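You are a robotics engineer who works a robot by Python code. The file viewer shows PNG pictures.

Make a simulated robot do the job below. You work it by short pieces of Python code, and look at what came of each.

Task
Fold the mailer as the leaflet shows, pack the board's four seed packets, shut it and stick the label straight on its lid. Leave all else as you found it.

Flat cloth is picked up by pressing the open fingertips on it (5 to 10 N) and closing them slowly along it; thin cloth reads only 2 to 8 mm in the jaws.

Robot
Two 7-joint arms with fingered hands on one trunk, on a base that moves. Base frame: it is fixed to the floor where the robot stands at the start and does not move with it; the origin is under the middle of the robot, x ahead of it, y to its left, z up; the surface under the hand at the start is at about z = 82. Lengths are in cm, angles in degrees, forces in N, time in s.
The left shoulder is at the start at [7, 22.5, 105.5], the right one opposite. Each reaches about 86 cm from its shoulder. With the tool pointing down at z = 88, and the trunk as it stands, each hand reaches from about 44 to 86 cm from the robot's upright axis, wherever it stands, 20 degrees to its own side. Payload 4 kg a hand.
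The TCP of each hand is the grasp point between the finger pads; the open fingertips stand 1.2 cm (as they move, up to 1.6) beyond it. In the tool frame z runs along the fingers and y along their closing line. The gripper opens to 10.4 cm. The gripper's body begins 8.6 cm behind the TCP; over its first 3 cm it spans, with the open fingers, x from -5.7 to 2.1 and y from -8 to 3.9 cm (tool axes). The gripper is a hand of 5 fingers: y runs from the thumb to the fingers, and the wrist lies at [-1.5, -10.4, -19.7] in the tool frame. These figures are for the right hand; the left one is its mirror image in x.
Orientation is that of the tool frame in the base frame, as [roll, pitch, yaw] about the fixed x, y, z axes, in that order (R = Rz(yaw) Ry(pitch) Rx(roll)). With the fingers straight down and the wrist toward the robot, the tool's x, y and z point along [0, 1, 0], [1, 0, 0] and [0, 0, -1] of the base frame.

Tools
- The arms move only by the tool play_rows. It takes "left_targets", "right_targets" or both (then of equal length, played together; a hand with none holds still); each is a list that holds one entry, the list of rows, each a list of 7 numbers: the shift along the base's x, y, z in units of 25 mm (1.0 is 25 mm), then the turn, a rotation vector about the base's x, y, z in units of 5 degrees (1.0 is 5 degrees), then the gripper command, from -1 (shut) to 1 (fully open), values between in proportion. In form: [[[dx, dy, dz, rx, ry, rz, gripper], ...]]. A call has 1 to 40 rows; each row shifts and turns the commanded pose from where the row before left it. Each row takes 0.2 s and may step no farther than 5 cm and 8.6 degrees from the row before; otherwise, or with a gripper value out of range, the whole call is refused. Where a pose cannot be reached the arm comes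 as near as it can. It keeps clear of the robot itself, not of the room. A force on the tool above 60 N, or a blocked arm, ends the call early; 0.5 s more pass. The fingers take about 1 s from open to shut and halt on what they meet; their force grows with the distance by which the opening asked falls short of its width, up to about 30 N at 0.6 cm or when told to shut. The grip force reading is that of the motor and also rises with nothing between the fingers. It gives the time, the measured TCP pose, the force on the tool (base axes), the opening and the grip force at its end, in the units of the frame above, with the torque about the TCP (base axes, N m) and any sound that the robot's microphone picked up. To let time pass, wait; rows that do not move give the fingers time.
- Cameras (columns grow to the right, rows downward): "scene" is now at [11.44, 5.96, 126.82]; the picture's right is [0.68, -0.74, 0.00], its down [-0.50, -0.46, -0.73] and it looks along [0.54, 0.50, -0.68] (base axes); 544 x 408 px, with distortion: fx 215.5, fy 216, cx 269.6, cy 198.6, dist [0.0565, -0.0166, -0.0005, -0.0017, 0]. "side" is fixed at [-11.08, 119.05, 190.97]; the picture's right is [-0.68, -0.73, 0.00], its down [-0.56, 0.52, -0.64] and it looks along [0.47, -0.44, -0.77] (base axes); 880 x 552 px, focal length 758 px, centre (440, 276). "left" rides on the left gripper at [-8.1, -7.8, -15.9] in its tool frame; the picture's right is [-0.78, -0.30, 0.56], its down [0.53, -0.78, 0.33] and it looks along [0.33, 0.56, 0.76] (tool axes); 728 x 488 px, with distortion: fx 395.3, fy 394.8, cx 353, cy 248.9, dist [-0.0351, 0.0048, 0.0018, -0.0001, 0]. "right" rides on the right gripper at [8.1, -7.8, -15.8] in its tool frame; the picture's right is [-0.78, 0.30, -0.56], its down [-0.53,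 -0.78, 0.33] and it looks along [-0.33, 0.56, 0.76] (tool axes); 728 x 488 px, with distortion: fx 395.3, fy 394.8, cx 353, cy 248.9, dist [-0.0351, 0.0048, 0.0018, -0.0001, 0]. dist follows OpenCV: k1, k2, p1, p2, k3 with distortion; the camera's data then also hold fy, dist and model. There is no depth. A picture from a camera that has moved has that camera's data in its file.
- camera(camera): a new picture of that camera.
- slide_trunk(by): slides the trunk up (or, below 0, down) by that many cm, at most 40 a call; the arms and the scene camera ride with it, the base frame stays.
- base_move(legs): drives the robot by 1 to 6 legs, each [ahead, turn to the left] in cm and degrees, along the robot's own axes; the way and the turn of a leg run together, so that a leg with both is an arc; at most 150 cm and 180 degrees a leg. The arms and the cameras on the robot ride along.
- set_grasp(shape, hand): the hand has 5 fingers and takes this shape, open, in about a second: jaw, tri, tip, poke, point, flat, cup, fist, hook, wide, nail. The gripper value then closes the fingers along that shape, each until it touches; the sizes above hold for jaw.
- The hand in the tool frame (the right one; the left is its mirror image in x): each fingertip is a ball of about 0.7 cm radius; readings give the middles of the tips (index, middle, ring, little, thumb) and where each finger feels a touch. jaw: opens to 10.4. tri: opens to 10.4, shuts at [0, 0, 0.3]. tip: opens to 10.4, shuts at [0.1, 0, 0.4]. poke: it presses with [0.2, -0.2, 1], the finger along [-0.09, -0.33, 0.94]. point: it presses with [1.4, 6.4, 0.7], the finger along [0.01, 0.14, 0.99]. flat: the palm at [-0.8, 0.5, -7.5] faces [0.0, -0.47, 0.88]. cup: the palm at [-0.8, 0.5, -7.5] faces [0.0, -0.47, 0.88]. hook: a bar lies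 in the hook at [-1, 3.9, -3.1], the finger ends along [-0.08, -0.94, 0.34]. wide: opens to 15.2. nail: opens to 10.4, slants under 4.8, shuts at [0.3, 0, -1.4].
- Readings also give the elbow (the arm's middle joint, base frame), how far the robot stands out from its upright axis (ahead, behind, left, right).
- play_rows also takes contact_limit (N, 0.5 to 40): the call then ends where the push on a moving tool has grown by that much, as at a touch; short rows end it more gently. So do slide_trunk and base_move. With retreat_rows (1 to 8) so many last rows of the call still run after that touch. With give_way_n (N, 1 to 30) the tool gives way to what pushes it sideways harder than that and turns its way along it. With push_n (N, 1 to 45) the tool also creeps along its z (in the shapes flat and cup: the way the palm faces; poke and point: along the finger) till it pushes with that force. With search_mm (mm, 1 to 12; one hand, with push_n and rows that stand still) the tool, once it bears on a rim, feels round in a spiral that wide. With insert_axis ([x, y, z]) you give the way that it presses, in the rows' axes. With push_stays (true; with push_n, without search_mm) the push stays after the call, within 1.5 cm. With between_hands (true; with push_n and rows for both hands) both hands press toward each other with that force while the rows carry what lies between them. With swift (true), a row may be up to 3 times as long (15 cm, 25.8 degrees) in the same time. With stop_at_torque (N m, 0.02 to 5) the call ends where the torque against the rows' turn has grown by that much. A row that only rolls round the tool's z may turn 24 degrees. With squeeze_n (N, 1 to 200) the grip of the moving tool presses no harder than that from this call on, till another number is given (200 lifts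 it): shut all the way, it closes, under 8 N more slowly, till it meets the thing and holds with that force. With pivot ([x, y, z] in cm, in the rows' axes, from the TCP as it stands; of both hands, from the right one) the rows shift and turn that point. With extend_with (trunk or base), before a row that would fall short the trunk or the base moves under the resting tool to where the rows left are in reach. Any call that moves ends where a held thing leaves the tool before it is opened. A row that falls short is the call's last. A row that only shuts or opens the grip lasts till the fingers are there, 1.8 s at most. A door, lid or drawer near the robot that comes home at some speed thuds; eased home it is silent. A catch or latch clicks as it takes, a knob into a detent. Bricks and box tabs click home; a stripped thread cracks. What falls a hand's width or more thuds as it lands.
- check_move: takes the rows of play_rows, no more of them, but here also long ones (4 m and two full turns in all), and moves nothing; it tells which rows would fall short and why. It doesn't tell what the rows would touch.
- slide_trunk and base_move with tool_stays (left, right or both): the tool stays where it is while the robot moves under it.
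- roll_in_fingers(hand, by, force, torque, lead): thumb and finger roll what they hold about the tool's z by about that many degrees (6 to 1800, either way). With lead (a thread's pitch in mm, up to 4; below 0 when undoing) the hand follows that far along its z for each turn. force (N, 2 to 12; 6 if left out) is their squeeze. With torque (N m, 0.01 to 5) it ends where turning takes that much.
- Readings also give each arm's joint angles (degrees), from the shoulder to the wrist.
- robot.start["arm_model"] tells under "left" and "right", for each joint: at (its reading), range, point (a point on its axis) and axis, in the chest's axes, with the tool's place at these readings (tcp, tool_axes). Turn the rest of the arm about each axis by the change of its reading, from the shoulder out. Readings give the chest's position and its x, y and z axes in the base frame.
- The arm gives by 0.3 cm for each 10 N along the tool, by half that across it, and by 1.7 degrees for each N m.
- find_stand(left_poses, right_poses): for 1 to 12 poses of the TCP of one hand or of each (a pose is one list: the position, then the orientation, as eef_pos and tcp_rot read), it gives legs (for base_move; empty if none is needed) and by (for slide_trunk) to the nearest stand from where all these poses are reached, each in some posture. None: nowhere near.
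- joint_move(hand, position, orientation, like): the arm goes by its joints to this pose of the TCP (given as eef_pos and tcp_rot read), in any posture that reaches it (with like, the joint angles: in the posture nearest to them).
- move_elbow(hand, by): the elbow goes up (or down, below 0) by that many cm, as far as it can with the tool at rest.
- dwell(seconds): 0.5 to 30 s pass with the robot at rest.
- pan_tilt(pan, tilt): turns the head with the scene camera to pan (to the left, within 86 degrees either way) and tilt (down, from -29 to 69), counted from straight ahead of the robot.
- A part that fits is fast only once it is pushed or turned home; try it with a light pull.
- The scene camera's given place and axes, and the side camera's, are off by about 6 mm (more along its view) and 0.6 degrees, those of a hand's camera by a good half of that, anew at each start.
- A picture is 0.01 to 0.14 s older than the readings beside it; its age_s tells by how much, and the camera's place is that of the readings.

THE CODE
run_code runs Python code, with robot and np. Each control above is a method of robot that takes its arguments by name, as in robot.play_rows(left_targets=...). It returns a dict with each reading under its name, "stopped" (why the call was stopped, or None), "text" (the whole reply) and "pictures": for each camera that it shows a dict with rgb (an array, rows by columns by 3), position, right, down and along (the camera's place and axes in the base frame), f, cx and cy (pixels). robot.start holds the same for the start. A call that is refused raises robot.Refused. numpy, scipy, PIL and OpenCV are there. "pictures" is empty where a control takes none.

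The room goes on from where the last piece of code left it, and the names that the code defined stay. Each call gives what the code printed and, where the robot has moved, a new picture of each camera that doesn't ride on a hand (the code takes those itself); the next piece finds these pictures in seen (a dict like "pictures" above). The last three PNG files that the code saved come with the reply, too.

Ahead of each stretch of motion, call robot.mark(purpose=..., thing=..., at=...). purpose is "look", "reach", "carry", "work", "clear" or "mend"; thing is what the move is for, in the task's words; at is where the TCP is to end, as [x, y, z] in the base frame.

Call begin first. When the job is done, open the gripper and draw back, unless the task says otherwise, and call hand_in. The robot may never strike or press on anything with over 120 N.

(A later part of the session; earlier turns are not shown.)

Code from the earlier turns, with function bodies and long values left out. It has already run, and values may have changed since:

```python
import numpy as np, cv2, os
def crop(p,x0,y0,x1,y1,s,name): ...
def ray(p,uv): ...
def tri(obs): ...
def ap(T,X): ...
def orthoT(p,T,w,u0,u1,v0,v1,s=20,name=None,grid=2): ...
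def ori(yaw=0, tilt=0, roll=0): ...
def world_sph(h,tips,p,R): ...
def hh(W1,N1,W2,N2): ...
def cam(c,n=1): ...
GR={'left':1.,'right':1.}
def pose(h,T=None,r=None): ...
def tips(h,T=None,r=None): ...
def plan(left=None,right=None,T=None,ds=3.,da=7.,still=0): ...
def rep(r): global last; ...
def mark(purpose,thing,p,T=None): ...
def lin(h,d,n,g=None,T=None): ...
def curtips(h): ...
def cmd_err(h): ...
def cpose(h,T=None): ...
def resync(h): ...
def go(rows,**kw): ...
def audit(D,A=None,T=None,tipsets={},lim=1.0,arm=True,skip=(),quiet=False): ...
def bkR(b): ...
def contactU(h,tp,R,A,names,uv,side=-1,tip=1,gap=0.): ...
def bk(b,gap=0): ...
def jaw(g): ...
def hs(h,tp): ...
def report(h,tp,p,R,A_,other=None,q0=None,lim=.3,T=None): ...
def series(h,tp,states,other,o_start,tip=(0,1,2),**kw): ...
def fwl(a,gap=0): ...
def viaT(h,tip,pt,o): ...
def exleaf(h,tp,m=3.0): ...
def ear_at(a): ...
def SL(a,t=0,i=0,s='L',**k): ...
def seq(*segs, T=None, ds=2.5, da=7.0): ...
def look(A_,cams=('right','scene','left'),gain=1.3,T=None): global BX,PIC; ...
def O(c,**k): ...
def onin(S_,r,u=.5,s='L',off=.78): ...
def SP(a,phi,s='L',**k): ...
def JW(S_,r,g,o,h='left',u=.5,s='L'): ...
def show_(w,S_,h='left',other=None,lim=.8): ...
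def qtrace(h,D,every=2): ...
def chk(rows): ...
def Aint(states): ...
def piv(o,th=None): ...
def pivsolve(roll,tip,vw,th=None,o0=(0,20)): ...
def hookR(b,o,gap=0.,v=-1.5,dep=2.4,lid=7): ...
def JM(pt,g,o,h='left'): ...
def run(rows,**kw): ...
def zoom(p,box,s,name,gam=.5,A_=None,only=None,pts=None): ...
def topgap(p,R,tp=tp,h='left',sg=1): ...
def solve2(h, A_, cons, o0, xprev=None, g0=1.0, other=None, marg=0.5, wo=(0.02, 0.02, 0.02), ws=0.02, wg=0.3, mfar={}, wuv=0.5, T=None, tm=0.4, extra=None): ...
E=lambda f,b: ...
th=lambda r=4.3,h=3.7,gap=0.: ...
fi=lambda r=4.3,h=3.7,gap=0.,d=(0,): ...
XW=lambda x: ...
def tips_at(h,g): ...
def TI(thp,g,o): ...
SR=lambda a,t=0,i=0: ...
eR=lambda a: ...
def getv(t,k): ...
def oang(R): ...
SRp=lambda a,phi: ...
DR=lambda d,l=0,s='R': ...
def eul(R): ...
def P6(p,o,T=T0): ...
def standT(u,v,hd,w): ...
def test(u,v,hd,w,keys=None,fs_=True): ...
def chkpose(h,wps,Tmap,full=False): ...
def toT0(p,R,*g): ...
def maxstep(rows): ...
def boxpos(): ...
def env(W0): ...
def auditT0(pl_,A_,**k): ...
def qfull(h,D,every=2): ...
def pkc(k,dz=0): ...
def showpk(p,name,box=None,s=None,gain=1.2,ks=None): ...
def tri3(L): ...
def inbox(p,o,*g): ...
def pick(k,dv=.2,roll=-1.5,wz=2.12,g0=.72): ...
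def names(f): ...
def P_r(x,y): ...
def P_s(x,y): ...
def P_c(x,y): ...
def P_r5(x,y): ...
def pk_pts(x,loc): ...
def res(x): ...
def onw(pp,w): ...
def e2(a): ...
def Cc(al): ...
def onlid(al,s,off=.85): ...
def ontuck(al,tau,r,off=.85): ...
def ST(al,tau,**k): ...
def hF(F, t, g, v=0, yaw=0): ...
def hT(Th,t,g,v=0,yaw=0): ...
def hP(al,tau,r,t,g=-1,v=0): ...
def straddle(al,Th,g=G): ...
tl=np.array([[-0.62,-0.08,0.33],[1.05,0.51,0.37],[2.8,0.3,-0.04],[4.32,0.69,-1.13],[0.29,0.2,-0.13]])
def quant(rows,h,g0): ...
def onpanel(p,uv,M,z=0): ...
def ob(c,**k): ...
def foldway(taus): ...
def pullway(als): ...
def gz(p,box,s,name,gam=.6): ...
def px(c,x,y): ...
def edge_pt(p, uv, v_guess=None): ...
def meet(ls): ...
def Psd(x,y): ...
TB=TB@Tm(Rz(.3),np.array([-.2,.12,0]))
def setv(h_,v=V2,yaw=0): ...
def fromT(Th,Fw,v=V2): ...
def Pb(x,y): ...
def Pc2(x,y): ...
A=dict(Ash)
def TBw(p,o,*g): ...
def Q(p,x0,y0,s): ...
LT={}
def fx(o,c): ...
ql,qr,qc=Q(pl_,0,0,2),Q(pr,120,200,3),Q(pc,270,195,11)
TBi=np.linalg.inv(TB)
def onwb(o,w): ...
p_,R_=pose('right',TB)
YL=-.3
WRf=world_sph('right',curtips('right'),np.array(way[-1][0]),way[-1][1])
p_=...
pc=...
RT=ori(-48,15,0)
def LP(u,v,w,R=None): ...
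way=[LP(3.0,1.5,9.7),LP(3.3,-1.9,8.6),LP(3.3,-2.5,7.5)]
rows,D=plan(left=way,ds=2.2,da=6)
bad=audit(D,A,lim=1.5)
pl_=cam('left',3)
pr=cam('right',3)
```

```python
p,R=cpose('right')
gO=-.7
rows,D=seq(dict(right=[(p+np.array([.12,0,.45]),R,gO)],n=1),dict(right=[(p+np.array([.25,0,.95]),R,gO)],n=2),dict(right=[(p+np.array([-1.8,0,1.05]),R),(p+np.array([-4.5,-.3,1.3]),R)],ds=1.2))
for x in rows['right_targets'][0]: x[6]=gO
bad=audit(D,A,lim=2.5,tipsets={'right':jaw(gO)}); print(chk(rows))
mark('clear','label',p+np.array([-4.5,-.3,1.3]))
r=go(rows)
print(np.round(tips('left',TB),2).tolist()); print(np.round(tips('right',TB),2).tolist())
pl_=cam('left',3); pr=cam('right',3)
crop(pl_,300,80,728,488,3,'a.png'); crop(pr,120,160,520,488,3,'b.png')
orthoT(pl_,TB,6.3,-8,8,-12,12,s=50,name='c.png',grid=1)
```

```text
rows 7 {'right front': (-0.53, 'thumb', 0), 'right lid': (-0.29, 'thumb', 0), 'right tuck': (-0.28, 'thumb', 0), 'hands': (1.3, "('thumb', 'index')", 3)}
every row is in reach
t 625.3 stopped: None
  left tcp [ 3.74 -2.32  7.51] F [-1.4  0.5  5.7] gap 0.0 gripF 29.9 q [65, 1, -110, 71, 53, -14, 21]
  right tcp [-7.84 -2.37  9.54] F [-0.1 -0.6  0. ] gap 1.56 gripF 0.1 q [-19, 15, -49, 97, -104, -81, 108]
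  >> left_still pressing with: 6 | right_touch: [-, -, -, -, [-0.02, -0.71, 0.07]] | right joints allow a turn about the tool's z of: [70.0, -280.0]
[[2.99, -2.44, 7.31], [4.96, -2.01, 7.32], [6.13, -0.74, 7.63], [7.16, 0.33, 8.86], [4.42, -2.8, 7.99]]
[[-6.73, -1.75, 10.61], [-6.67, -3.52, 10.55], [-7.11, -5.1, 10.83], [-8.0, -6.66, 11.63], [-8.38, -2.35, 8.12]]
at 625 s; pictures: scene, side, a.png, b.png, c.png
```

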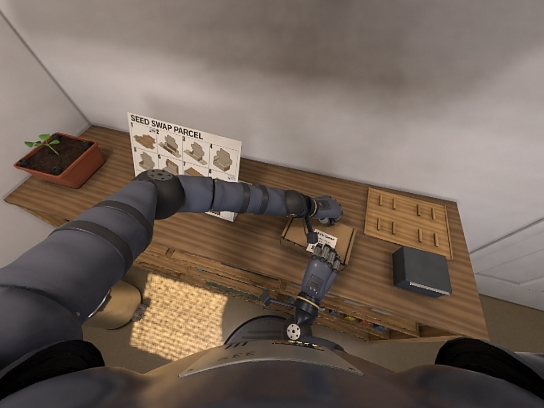

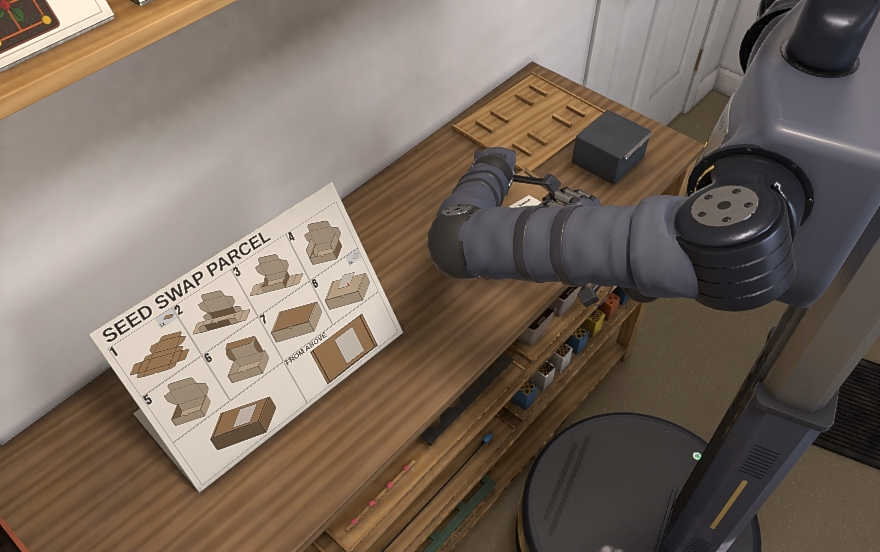

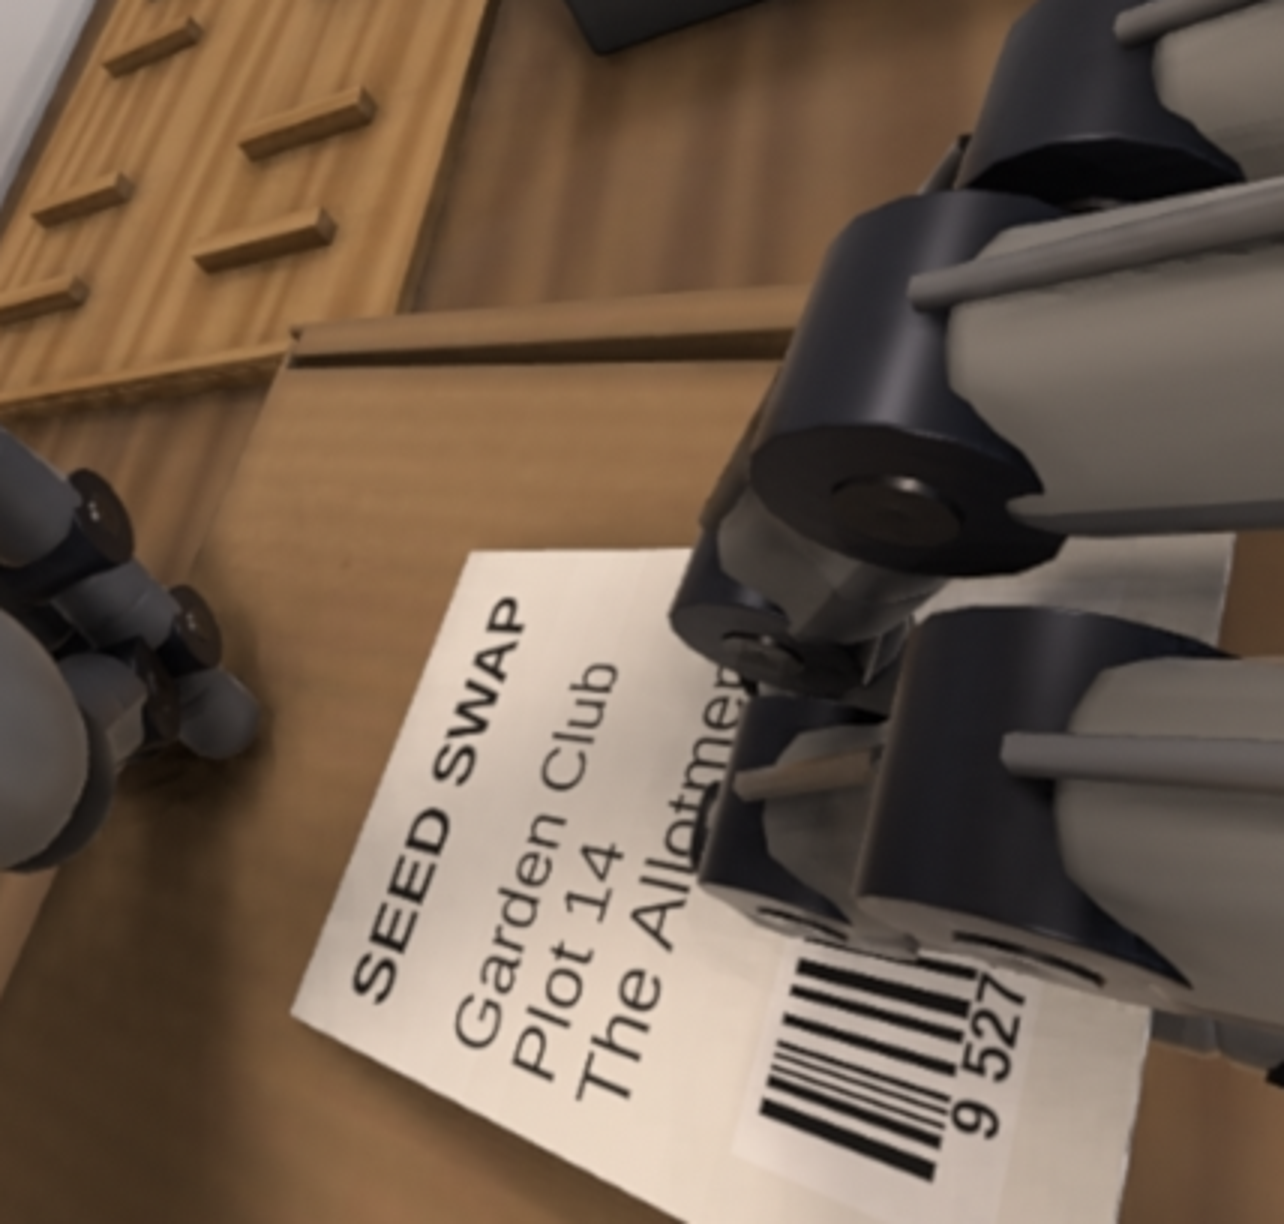

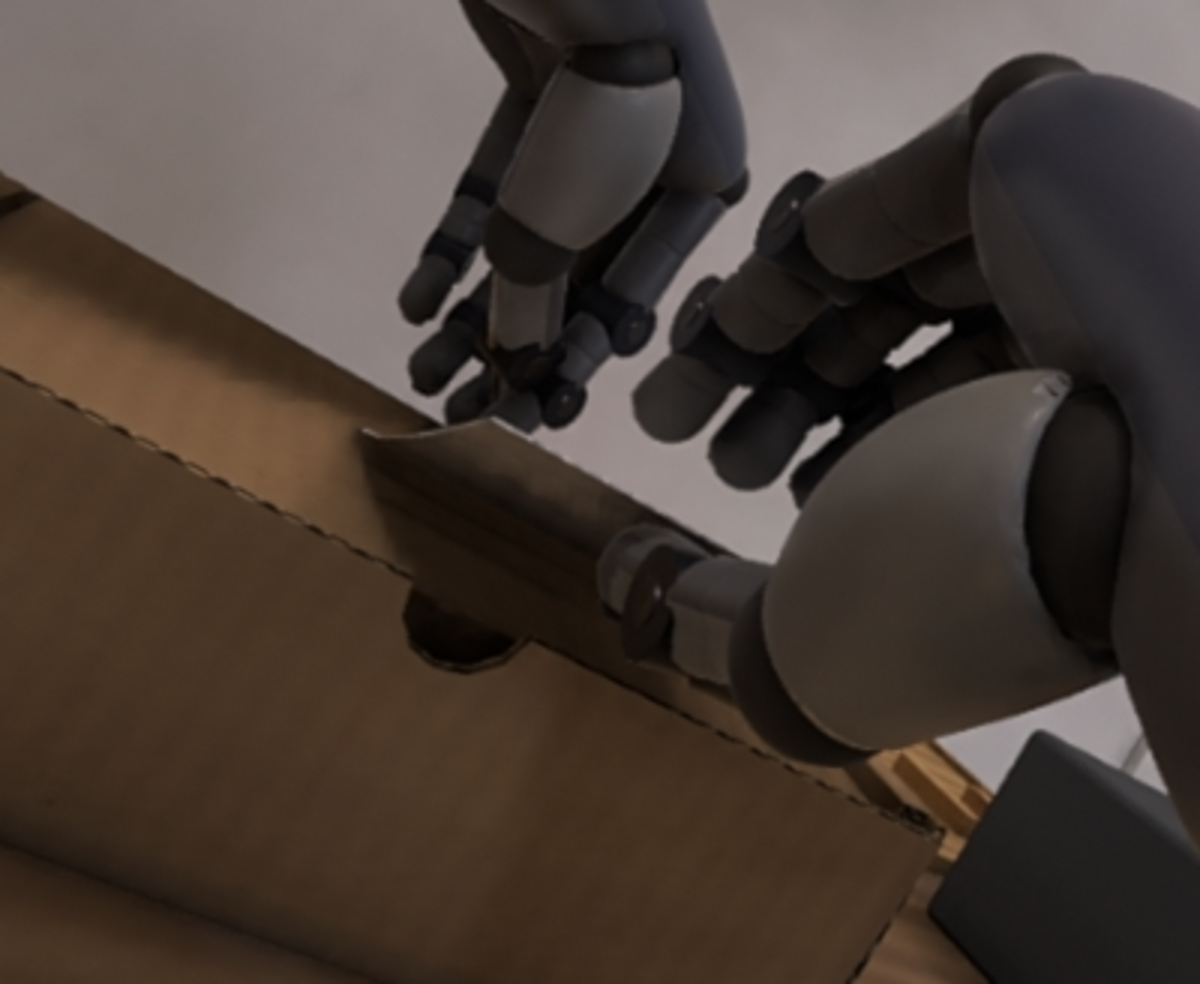

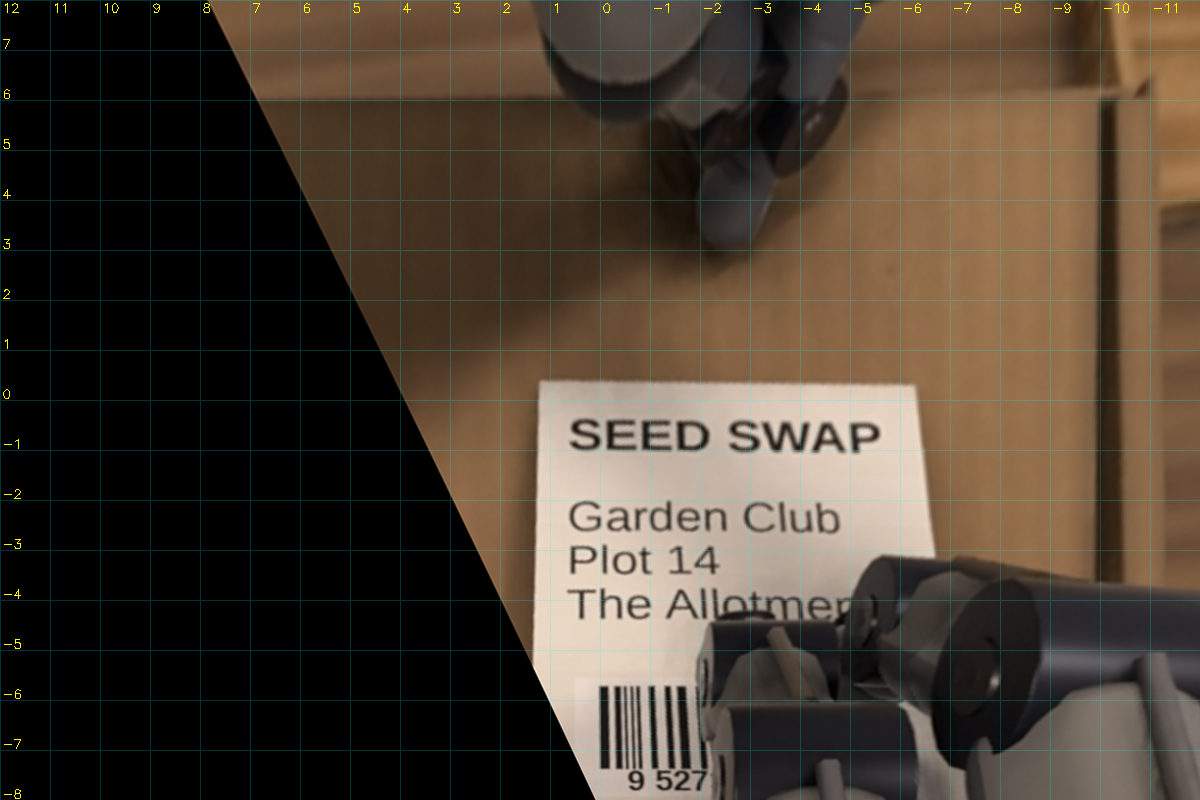

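```python
import inspect
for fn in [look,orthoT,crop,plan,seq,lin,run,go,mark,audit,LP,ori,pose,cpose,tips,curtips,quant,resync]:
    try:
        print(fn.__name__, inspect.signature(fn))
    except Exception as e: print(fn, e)
pl=cam('left','L.png'); pr=cam('right','R.png'); ps=cam('scene','S.png')
print(last['text'][:3000])
```

```text
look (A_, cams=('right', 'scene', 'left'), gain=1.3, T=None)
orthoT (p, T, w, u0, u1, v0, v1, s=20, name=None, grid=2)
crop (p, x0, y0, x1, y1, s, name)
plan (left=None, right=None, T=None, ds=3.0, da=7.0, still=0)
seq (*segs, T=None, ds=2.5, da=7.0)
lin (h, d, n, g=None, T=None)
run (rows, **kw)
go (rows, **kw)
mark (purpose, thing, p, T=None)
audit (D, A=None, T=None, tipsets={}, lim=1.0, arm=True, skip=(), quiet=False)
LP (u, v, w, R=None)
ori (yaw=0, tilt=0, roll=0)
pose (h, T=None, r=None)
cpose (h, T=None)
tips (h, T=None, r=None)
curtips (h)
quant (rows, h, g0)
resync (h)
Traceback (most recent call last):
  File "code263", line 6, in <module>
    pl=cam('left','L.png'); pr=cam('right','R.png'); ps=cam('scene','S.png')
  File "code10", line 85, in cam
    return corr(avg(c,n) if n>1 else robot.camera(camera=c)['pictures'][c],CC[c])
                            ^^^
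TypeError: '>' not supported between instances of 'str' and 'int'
at 625 s; pictures: none, as the robot has not moved
```

```python
from PIL import Image
pl=cam('left',3); pr=cam('right',3); ps=cam('scene',3); pd=cam('side',3)
def sv(p,name,g=1.3):
    Image.fromarray(np.clip(np.array(p['rgb'],float)*g,0,255).astype(np.uint8)).save(name)
sv(pl,'L.png'); sv(pr,'R.png')
crop(pd,330,150,630,400,3,'D.png')
print(last['text'][:3000])
```

```text
t: 625.3
left_eef_pos: [58.8, 37.41, 89.64]
left_tcp_rot: [166.2, -0.4, 37.6]
left_ft_force: [-1.4, 0.6, 5.7]
left_still pressing with: 6
left_torque: [-0.02, -0.06, 0.01]
left_finger_gap: 0.0
left_grip_force: 29.9
left_shape: jaw
left_fingertips: [[-0.64, -0.45, 0.09], [1.11, 0.53, 0.33], [2.83, 0.45, 0.01], [4.32, 0.64, -1.2], [0.18, 0.9, -0.27]]
left_joint angles: [65.0, 1.1, -109.8, 71.4, 52.6, -14.4, 20.6]
left_elbow: [34.79, 72.32, 120.38]
right_eef_pos: [47.25, 38.31, 91.67]
right_tcp_rot: [121.6, -0.2, 84.9]
right_ft_force: [-0.1, -0.6, 0.0]
right_torque: [0.03, 0.01, 0.01]
right_finger_gap: 1.56
right_grip_force: 0.1
right_shape: jaw
right_fingertips: [[0.63, 1.49, 0.38], [-1.14, 1.48, 0.48], [-2.72, 1.5, -0.04], [-4.29, 1.73, -1.21], [0.01, -1.49, 0.29]]
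right_touch: [-, -, -, -, [-0.02, -0.71, 0.07]]
right_joint angles: [-19.0, 15.2, -49.3, 96.9, -103.6, -81.0, 108.1]
right_elbow: [16.86, 10.9, 103.86]
right joints allow a turn about the tool's z of: [70.0, -280.0]
trunk travel left (down, up): [-84.4, 9.6]
robot x, y, heading: [8.24, 39.26, 21.4]
stands out: [52.6, 27.0, 30.8, 36.9]
chest position: [8.25, 39.27, 134.99]
chest axes: [[0.9307, 0.3657, 0.0005], [-0.3657, 0.9307, -0.0002], [-0.0006, 0.0, 1.0]]
head pan, tilt: [0.0, 55.9]
at 625 s; pictures: L.png, R.png, D.png
```

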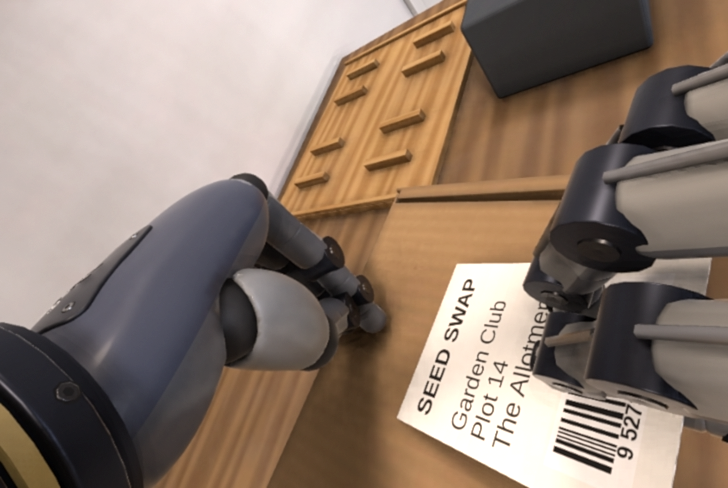

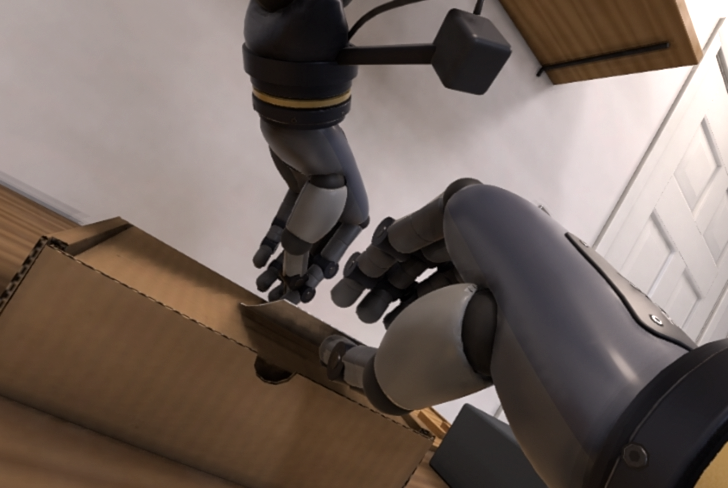

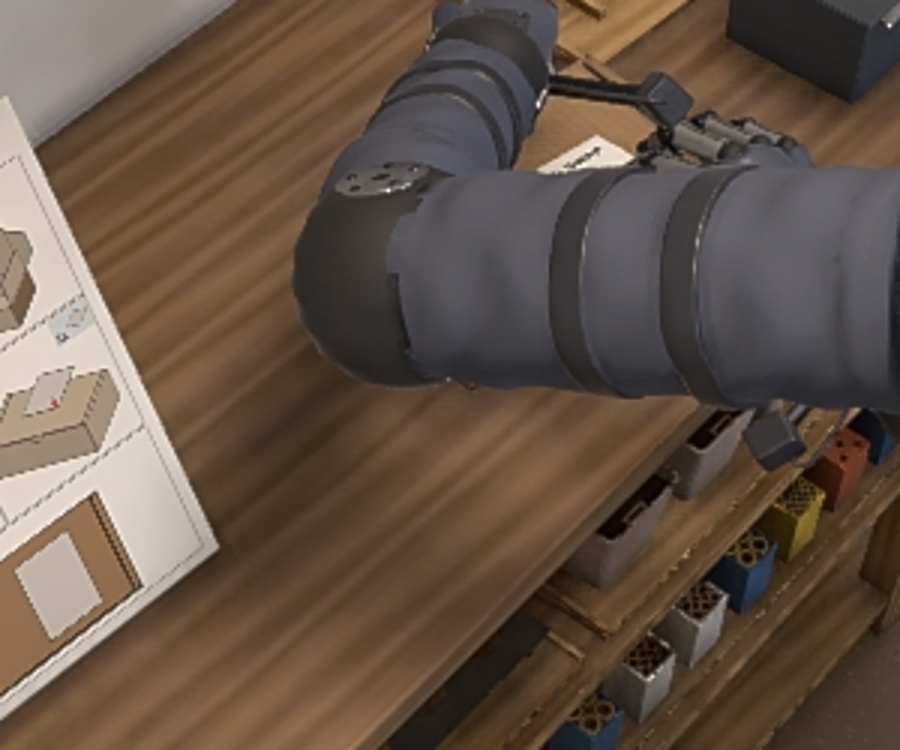

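```python
crop(pr,200,220,440,420,4,'R.png')
crop(pl,370,170,728,488,3,'L.png')
crop(ps,150,100,400,330,4,'S.png')
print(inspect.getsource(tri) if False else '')
print(pose('right',TB), pose('left',TB))
print(tips('right',TB)); print(tips('left',TB))
```

```text
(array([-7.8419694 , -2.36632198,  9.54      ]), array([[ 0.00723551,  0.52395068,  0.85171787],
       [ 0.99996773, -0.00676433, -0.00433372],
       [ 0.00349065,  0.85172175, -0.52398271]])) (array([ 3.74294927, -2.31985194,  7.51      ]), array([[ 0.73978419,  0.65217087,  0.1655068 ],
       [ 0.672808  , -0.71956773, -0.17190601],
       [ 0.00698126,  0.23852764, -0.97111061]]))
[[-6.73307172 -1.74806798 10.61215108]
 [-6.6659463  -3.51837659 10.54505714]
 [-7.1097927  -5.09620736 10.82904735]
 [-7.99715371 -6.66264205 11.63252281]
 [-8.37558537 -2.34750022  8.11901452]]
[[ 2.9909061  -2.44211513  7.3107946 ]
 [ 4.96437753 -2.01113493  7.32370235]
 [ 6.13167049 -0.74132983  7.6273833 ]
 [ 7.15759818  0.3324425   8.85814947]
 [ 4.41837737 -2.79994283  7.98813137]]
at 625 s; pictures: R.png, L.png, S.png
```

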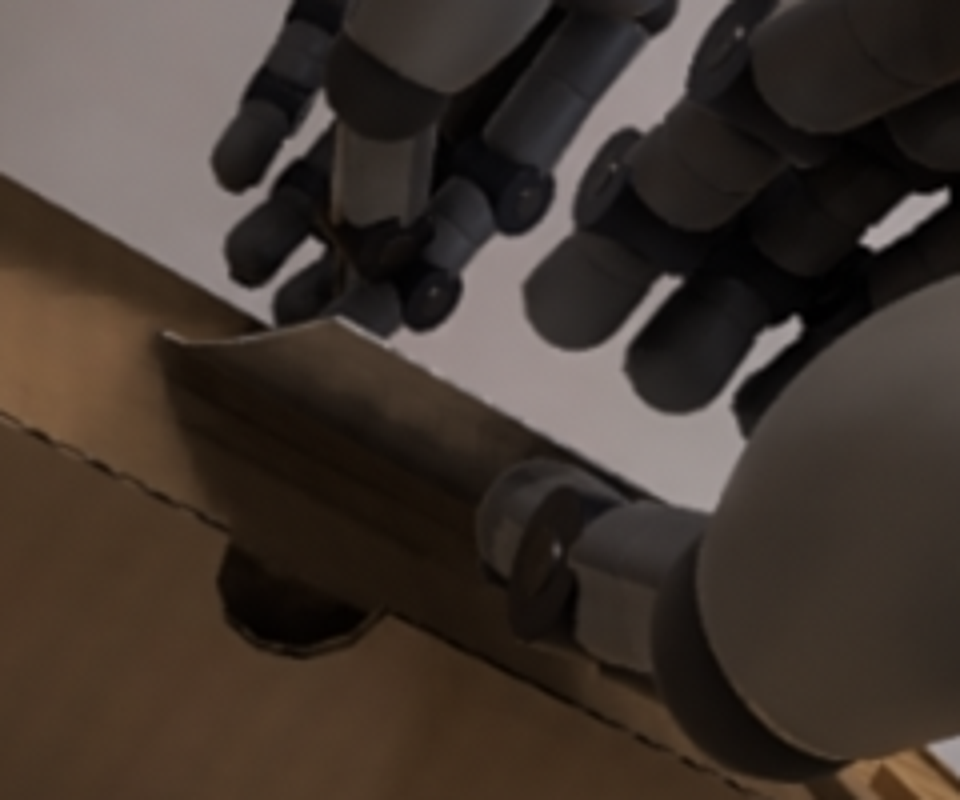

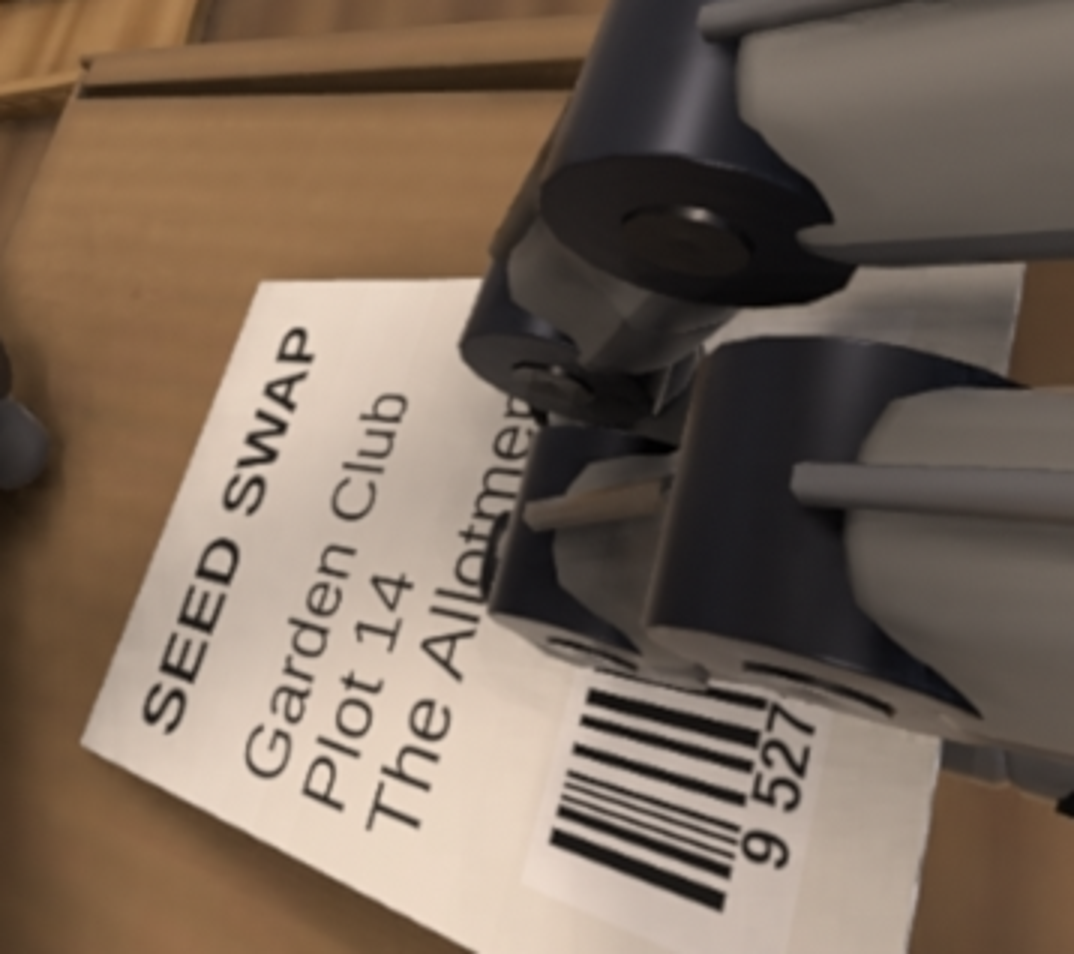

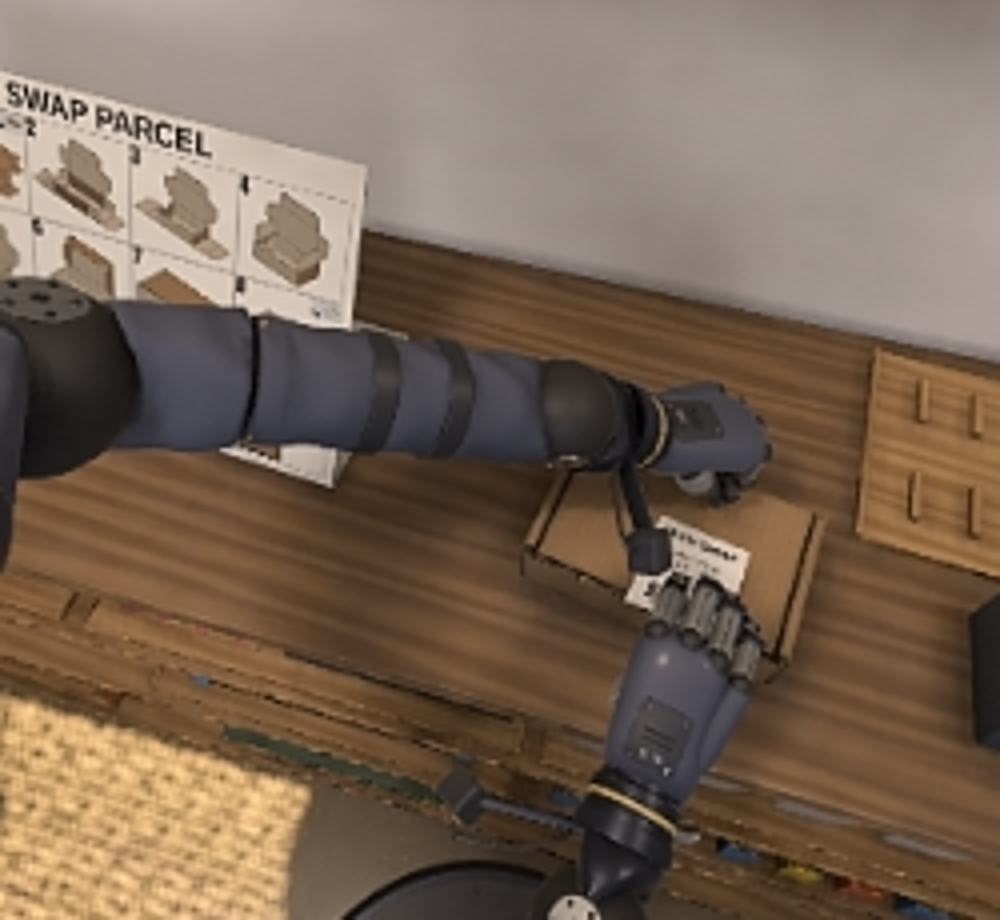

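```python
orthoT(pl,TB,6.3,-10,9,-13,6,s=40,name='L.png',grid=2)
orthoT(ps,TB,6.4,-11,11,-14,14,s=30,name='S.png',grid=2)
orthoT(pd,TB,6.4,-11,11,-14,14,s=30,name='D.png',grid=2)
print(TB)
```

```text
[[ 9.96658192e-01  8.16850571e-02  0.00000000e+00  5.52590562e+01]
 [-8.16850571e-02  9.96658192e-01  0.00000000e+00  4.00278425e+01]
 [ 0.00000000e+00  0.00000000e+00  1.00000000e+00  8.21300000e+01]
 [ 0.00000000e+00  0.00000000e+00  0.00000000e+00  1.00000000e+00]]
at 625 s; pictures: L.png, S.png, D.png
```

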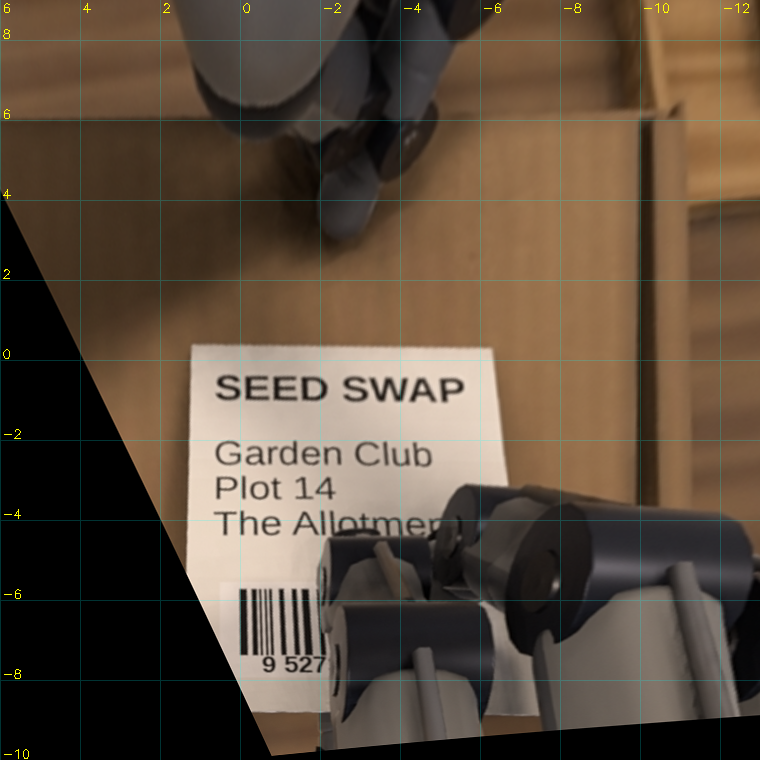

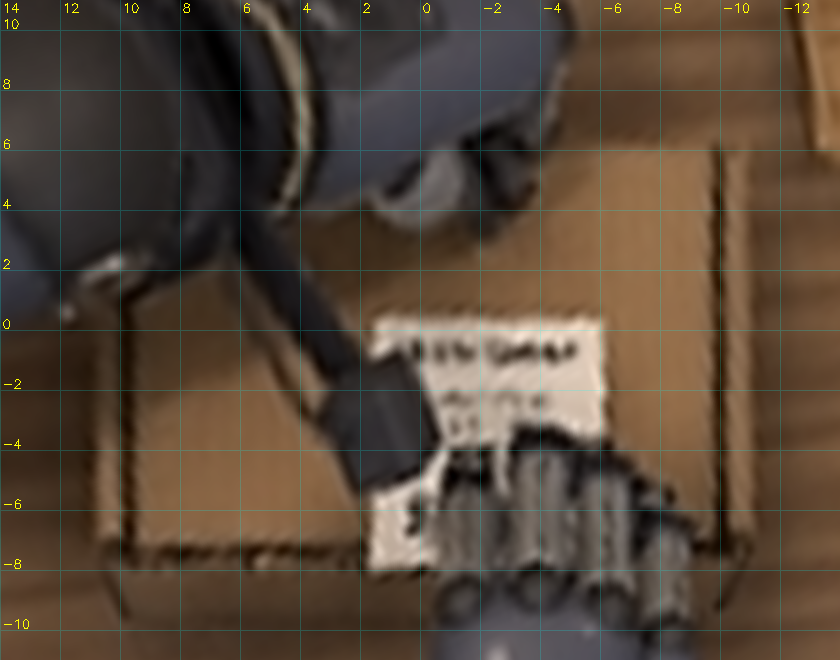

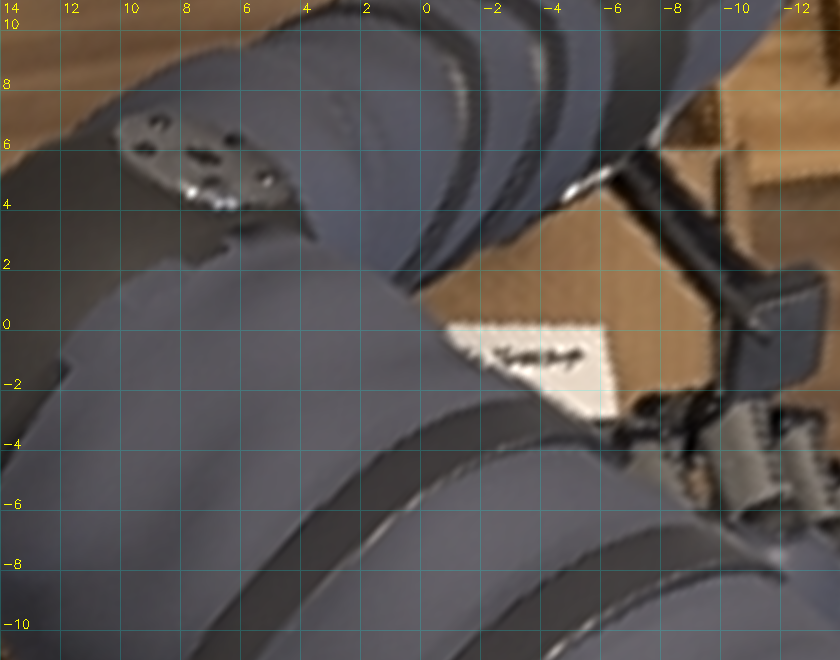

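```python
TB1=TB.copy()
Sh=np.eye(4); Sh[0,3]=-0.45
TB=TB1@Sh
print(cpose('left',TB)[0],cpose('right',TB)[0], cmd_err('left') if 'cmd_err' in globals() else '', GR)
print(RT, oang(pose('left',TB)[1]))
import types
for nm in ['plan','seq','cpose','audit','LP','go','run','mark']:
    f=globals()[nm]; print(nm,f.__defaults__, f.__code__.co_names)
print(A)
print(LP(3.4,-2.4,10.5))
```

```text
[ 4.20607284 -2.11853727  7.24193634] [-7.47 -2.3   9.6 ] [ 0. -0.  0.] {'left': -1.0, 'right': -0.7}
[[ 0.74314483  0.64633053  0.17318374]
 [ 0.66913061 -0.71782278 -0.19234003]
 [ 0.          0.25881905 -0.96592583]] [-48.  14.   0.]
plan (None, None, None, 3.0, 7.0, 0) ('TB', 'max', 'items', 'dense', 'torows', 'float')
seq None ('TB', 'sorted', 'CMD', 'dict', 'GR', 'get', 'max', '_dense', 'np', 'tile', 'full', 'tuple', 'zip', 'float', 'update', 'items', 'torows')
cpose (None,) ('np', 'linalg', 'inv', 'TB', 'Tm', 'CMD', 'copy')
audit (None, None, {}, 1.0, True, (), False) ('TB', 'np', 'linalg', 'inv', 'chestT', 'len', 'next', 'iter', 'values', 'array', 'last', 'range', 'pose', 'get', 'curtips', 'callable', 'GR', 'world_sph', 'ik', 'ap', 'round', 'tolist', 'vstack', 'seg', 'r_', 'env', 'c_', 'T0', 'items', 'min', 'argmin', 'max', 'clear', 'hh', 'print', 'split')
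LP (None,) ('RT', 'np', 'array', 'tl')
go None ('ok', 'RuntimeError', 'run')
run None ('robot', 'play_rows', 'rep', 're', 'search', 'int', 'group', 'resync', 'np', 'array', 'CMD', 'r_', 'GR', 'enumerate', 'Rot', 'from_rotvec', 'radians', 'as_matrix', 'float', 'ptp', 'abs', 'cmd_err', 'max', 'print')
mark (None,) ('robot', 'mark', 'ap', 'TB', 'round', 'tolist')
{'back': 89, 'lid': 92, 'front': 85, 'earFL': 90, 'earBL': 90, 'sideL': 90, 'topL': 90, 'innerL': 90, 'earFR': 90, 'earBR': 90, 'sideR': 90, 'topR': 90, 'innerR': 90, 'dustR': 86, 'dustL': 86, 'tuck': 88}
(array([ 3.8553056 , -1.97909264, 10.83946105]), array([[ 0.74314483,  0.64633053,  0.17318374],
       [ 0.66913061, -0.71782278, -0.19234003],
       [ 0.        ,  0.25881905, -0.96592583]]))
at 625 s; pictures: scene, side
```

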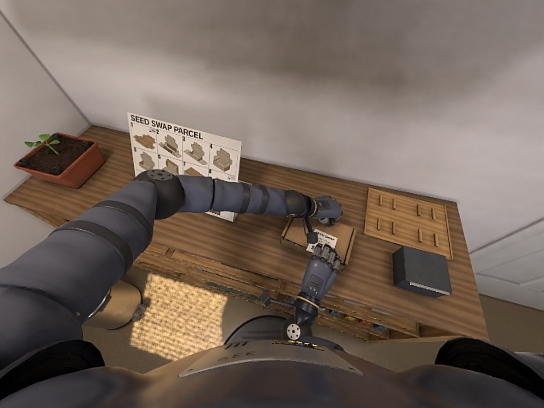

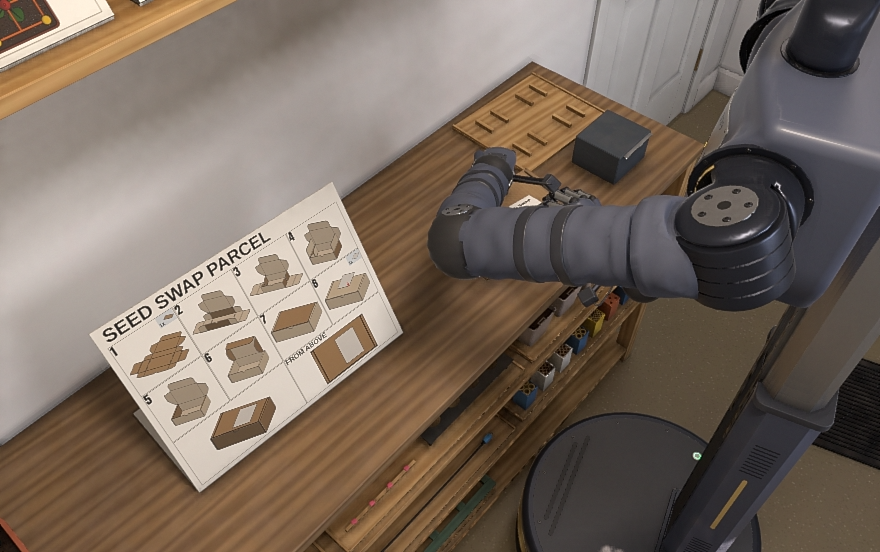

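```python
print(last['t'], pose('left',TB)[0], pose('right',TB)[0])
Y=0.4
rows,D=seq(dict(right=[((-7.47,-2.3,9.45),ori(-0.3,59,0),-1.0)],left=[LP(3.45,-2.3,8.6)],n=3),
           dict(right=[((-7.47,-2.3,9.45),ori(-0.3,59,0),-1.0)],left=[LP(3.45,-2.3,10.7)],n=2),
           dict(right=[((-6.4,-2.1,10.8),ori(Y,77,0))],n=4),
           dict(right=[((-2.85,-2.0,10.8),ori(Y,78,0))],n=4),
           dict(right=[((-2.7,-2.0,10.3),ori(Y,75,0))],n=2),
           dict(right=[((-3.4,-2.0,8.65),ori(Y,60,0))],left=[LP(2.6,-2.3,9.2)],n=6),
           T=TB)
for h in rows: print(h); print(np.round(np.array(rows[h]),2))
res=audit(D,A,T=TB,lim=1.5)
```

```text
625.3 [ 4.19294927 -2.31985194  7.51      ] [-7.3919694  -2.36632198  9.54      ]
left_targets
[[[-0.04  0.04  0.23  0.    0.    0.   -1.  ]
  [-0.04  0.04  0.23  0.   -0.    0.   -1.  ]
  [-0.04  0.04  0.23  0.    0.    0.   -1.  ]
  [ 0.    0.    0.42 -0.    0.    0.   -1.  ]
  [ 0.    0.    0.42  0.   -0.    0.   -1.  ]
  [ 0.    0.    0.    0.    0.    0.   -1.  ]
  [ 0.    0.    0.    0.    0.    0.   -1.  ]
  [ 0.    0.    0.    0.    0.    0.   -1.  ]
  [ 0.    0.    0.    0.    0.    0.   -1.  ]
  [ 0.    0.    0.    0.    0.    0.   -1.  ]
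  [ 0.    0.    0.    0.    0.    0.   -1.  ]
  [ 0.    0.    0.    0.    0.    0.   -1.  ]
  [ 0.    0.    0.    0.    0.    0.   -1.  ]
  [ 0.    0.    0.    0.    0.    0.   -1.  ]
  [ 0.    0.    0.    0.    0.    0.   -1.  ]
  [-0.06  0.   -0.1   0.    0.    0.   -1.  ]
  [-0.06  0.   -0.1   0.    0.    0.   -1.  ]
  [-0.06  0.   -0.1  -0.    0.   -0.   -1.  ]
  [-0.06  0.   -0.1   0.    0.    0.   -1.  ]
  [-0.06  0.   -0.1   0.   -0.    0.   -1.  ]
  [-0.06  0.   -0.1   0.    0.    0.   -1.  ]]]
right_targets
[[[ 0.    0.   -0.02 -0.    0.   -0.   -0.8 ]
  [ 0.    0.   -0.02  0.   -0.   -0.   -0.9 ]
  [ 0.    0.   -0.02  0.    0.   -0.   -1.  ]
  [ 0.    0.    0.   -0.   -0.    0.   -1.  ]
  [ 0.    0.    0.    0.    0.    0.   -1.  ]
  [ 0.11  0.01  0.13 -0.07 -0.9   0.03 -1.  ]
  [ 0.11  0.01  0.14 -0.07 -0.9   0.03 -1.  ]
  [ 0.11  0.01  0.14 -0.07 -0.9   0.03 -1.  ]
  [ 0.11  0.01  0.13 -0.07 -0.9   0.03 -1.  ]
  [ 0.35 -0.02  0.   -0.   -0.05 -0.   -1.  ]
  [ 0.35 -0.02  0.   -0.   -0.05 -0.   -1.  ]
  [ 0.35 -0.02  0.   -0.   -0.05 -0.   -1.  ]
  [ 0.35 -0.02  0.   -0.   -0.05 -0.   -1.  ]
  [ 0.03 -0.   -0.1   0.02  0.3   0.   -1.  ]
  [ 0.03 -0.   -0.1   0.02  0.3  -0.   -1.  ]
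  [-0.05  0.   -0.11  0.04  0.5  -0.   -1.  ]
  [-0.05  0.   -0.11  0.04  0.5  -0.   -1.  ]
  [-0.05  0.   -0.11  0.04  0.5   0.   -1.  ]
  [-0.05  0.   -0.11  0.04  0.5  -0.   -1.  ]
  [-0.05  0.   -0.11  0.04  0.5  -0.   -1.  ]
  [-0.05  0.   -0.11  0.04  0.5   0.   -1.  ]]]
rows 21 {'left back': (0.37, 'ring', 0), 'left lid': (0.08, 'middle', 0), 'right front': (-0.18, 'thumb', 21), 'right lid': (0.04, 'thumb', 21), 'right tuck': (0.04, 'thumb', 21), 'hands': (2.1, "('thumb', 'index')", 21)}
at 625 s; pictures: none, as the robot has not moved
```

```python
rows,D=seq(dict(right=[((-7.47,-2.3,9.45),ori(-0.3,59,0),-1.0)],left=[LP(3.45,-2.3,8.6)],n=3),
           dict(right=[((-7.47,-2.3,9.45),ori(-0.3,59,0),-1.0)],left=[LP(3.45,-2.3,10.7)],n=3),
           dict(right=[((-6.4,-2.1,10.8),ori(Y,77,0))],n=4),
           dict(right=[((-2.85,-2.0,10.8),ori(Y,78,0))],n=4),
           dict(right=[((-2.7,-2.0,10.3),ori(Y,75,0))],n=2),
           dict(right=[((-3.35,-2.0,8.85),ori(Y,61,0))],left=[LP(2.7,-2.3,9.3)],n=6),
           T=TB)
res=audit(D,A,T=TB,lim=1.5)
mark('mend','label',(-3.35,-2.0,8.85),TB)
r=run(rows)
print(last['stopped']); print(pose('left',TB)[0],pose('right',TB)[0], last.get('right_touch'), last['right_finger_gap'])
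pl=cam('left',3); pr=cam('right',3)
orthoT(pl,TB,6.3,-10,9,-13,6,s=40,name='L.png',grid=2)
sv(pl,'L2.png'); sv(pr,'R.png')
```

```text
rows 22 {'left back': (0.37, 'ring', 0), 'left lid': (0.08, 'middle', 0), 'right front': (-0.03, 'thumb', 22), 'right lid': (0.18, 'thumb', 22), 'right tuck': (0.18, 'thumb', 22), 'hands': (2.1, "('thumb', 'index')", 22)}
t 630.4 stopped: None
  left tcp [ 3.21 -1.9   9.56] F [-0.2  0.3 -0.8] gap 0.0 gripF 30.1 q [65, 4, -106, 78, 49, -19, 23]
  right tcp [-3.24 -2.09  8.95] F [ 0.1 -0.4  1. ] gap 0.36 gripF 29.8 q [-14, 16, -47, 93, -102, -78, 111]
  >> right_touch: [[0.71, 0.55, 0.22], [-0.84, 0.53, 0.2], -, -, [0.19, 0.51, 0.13]] | left joints allow a turn about the tool's z of: [0.0, -70.0] | right joints allow a turn about the tool's z of: [80.0, -280.0]
None
[ 3.20528146 -1.89912365  9.56      ] [-3.24097022 -2.08631163  8.95      ] [[0.71, 0.55, 0.22], [-0.84, 0.53, 0.2], None, None, [0.19, 0.51, 0.13]] 0.36
at 630 s; pictures: scene, side, L.png, L2.png, R.png
```

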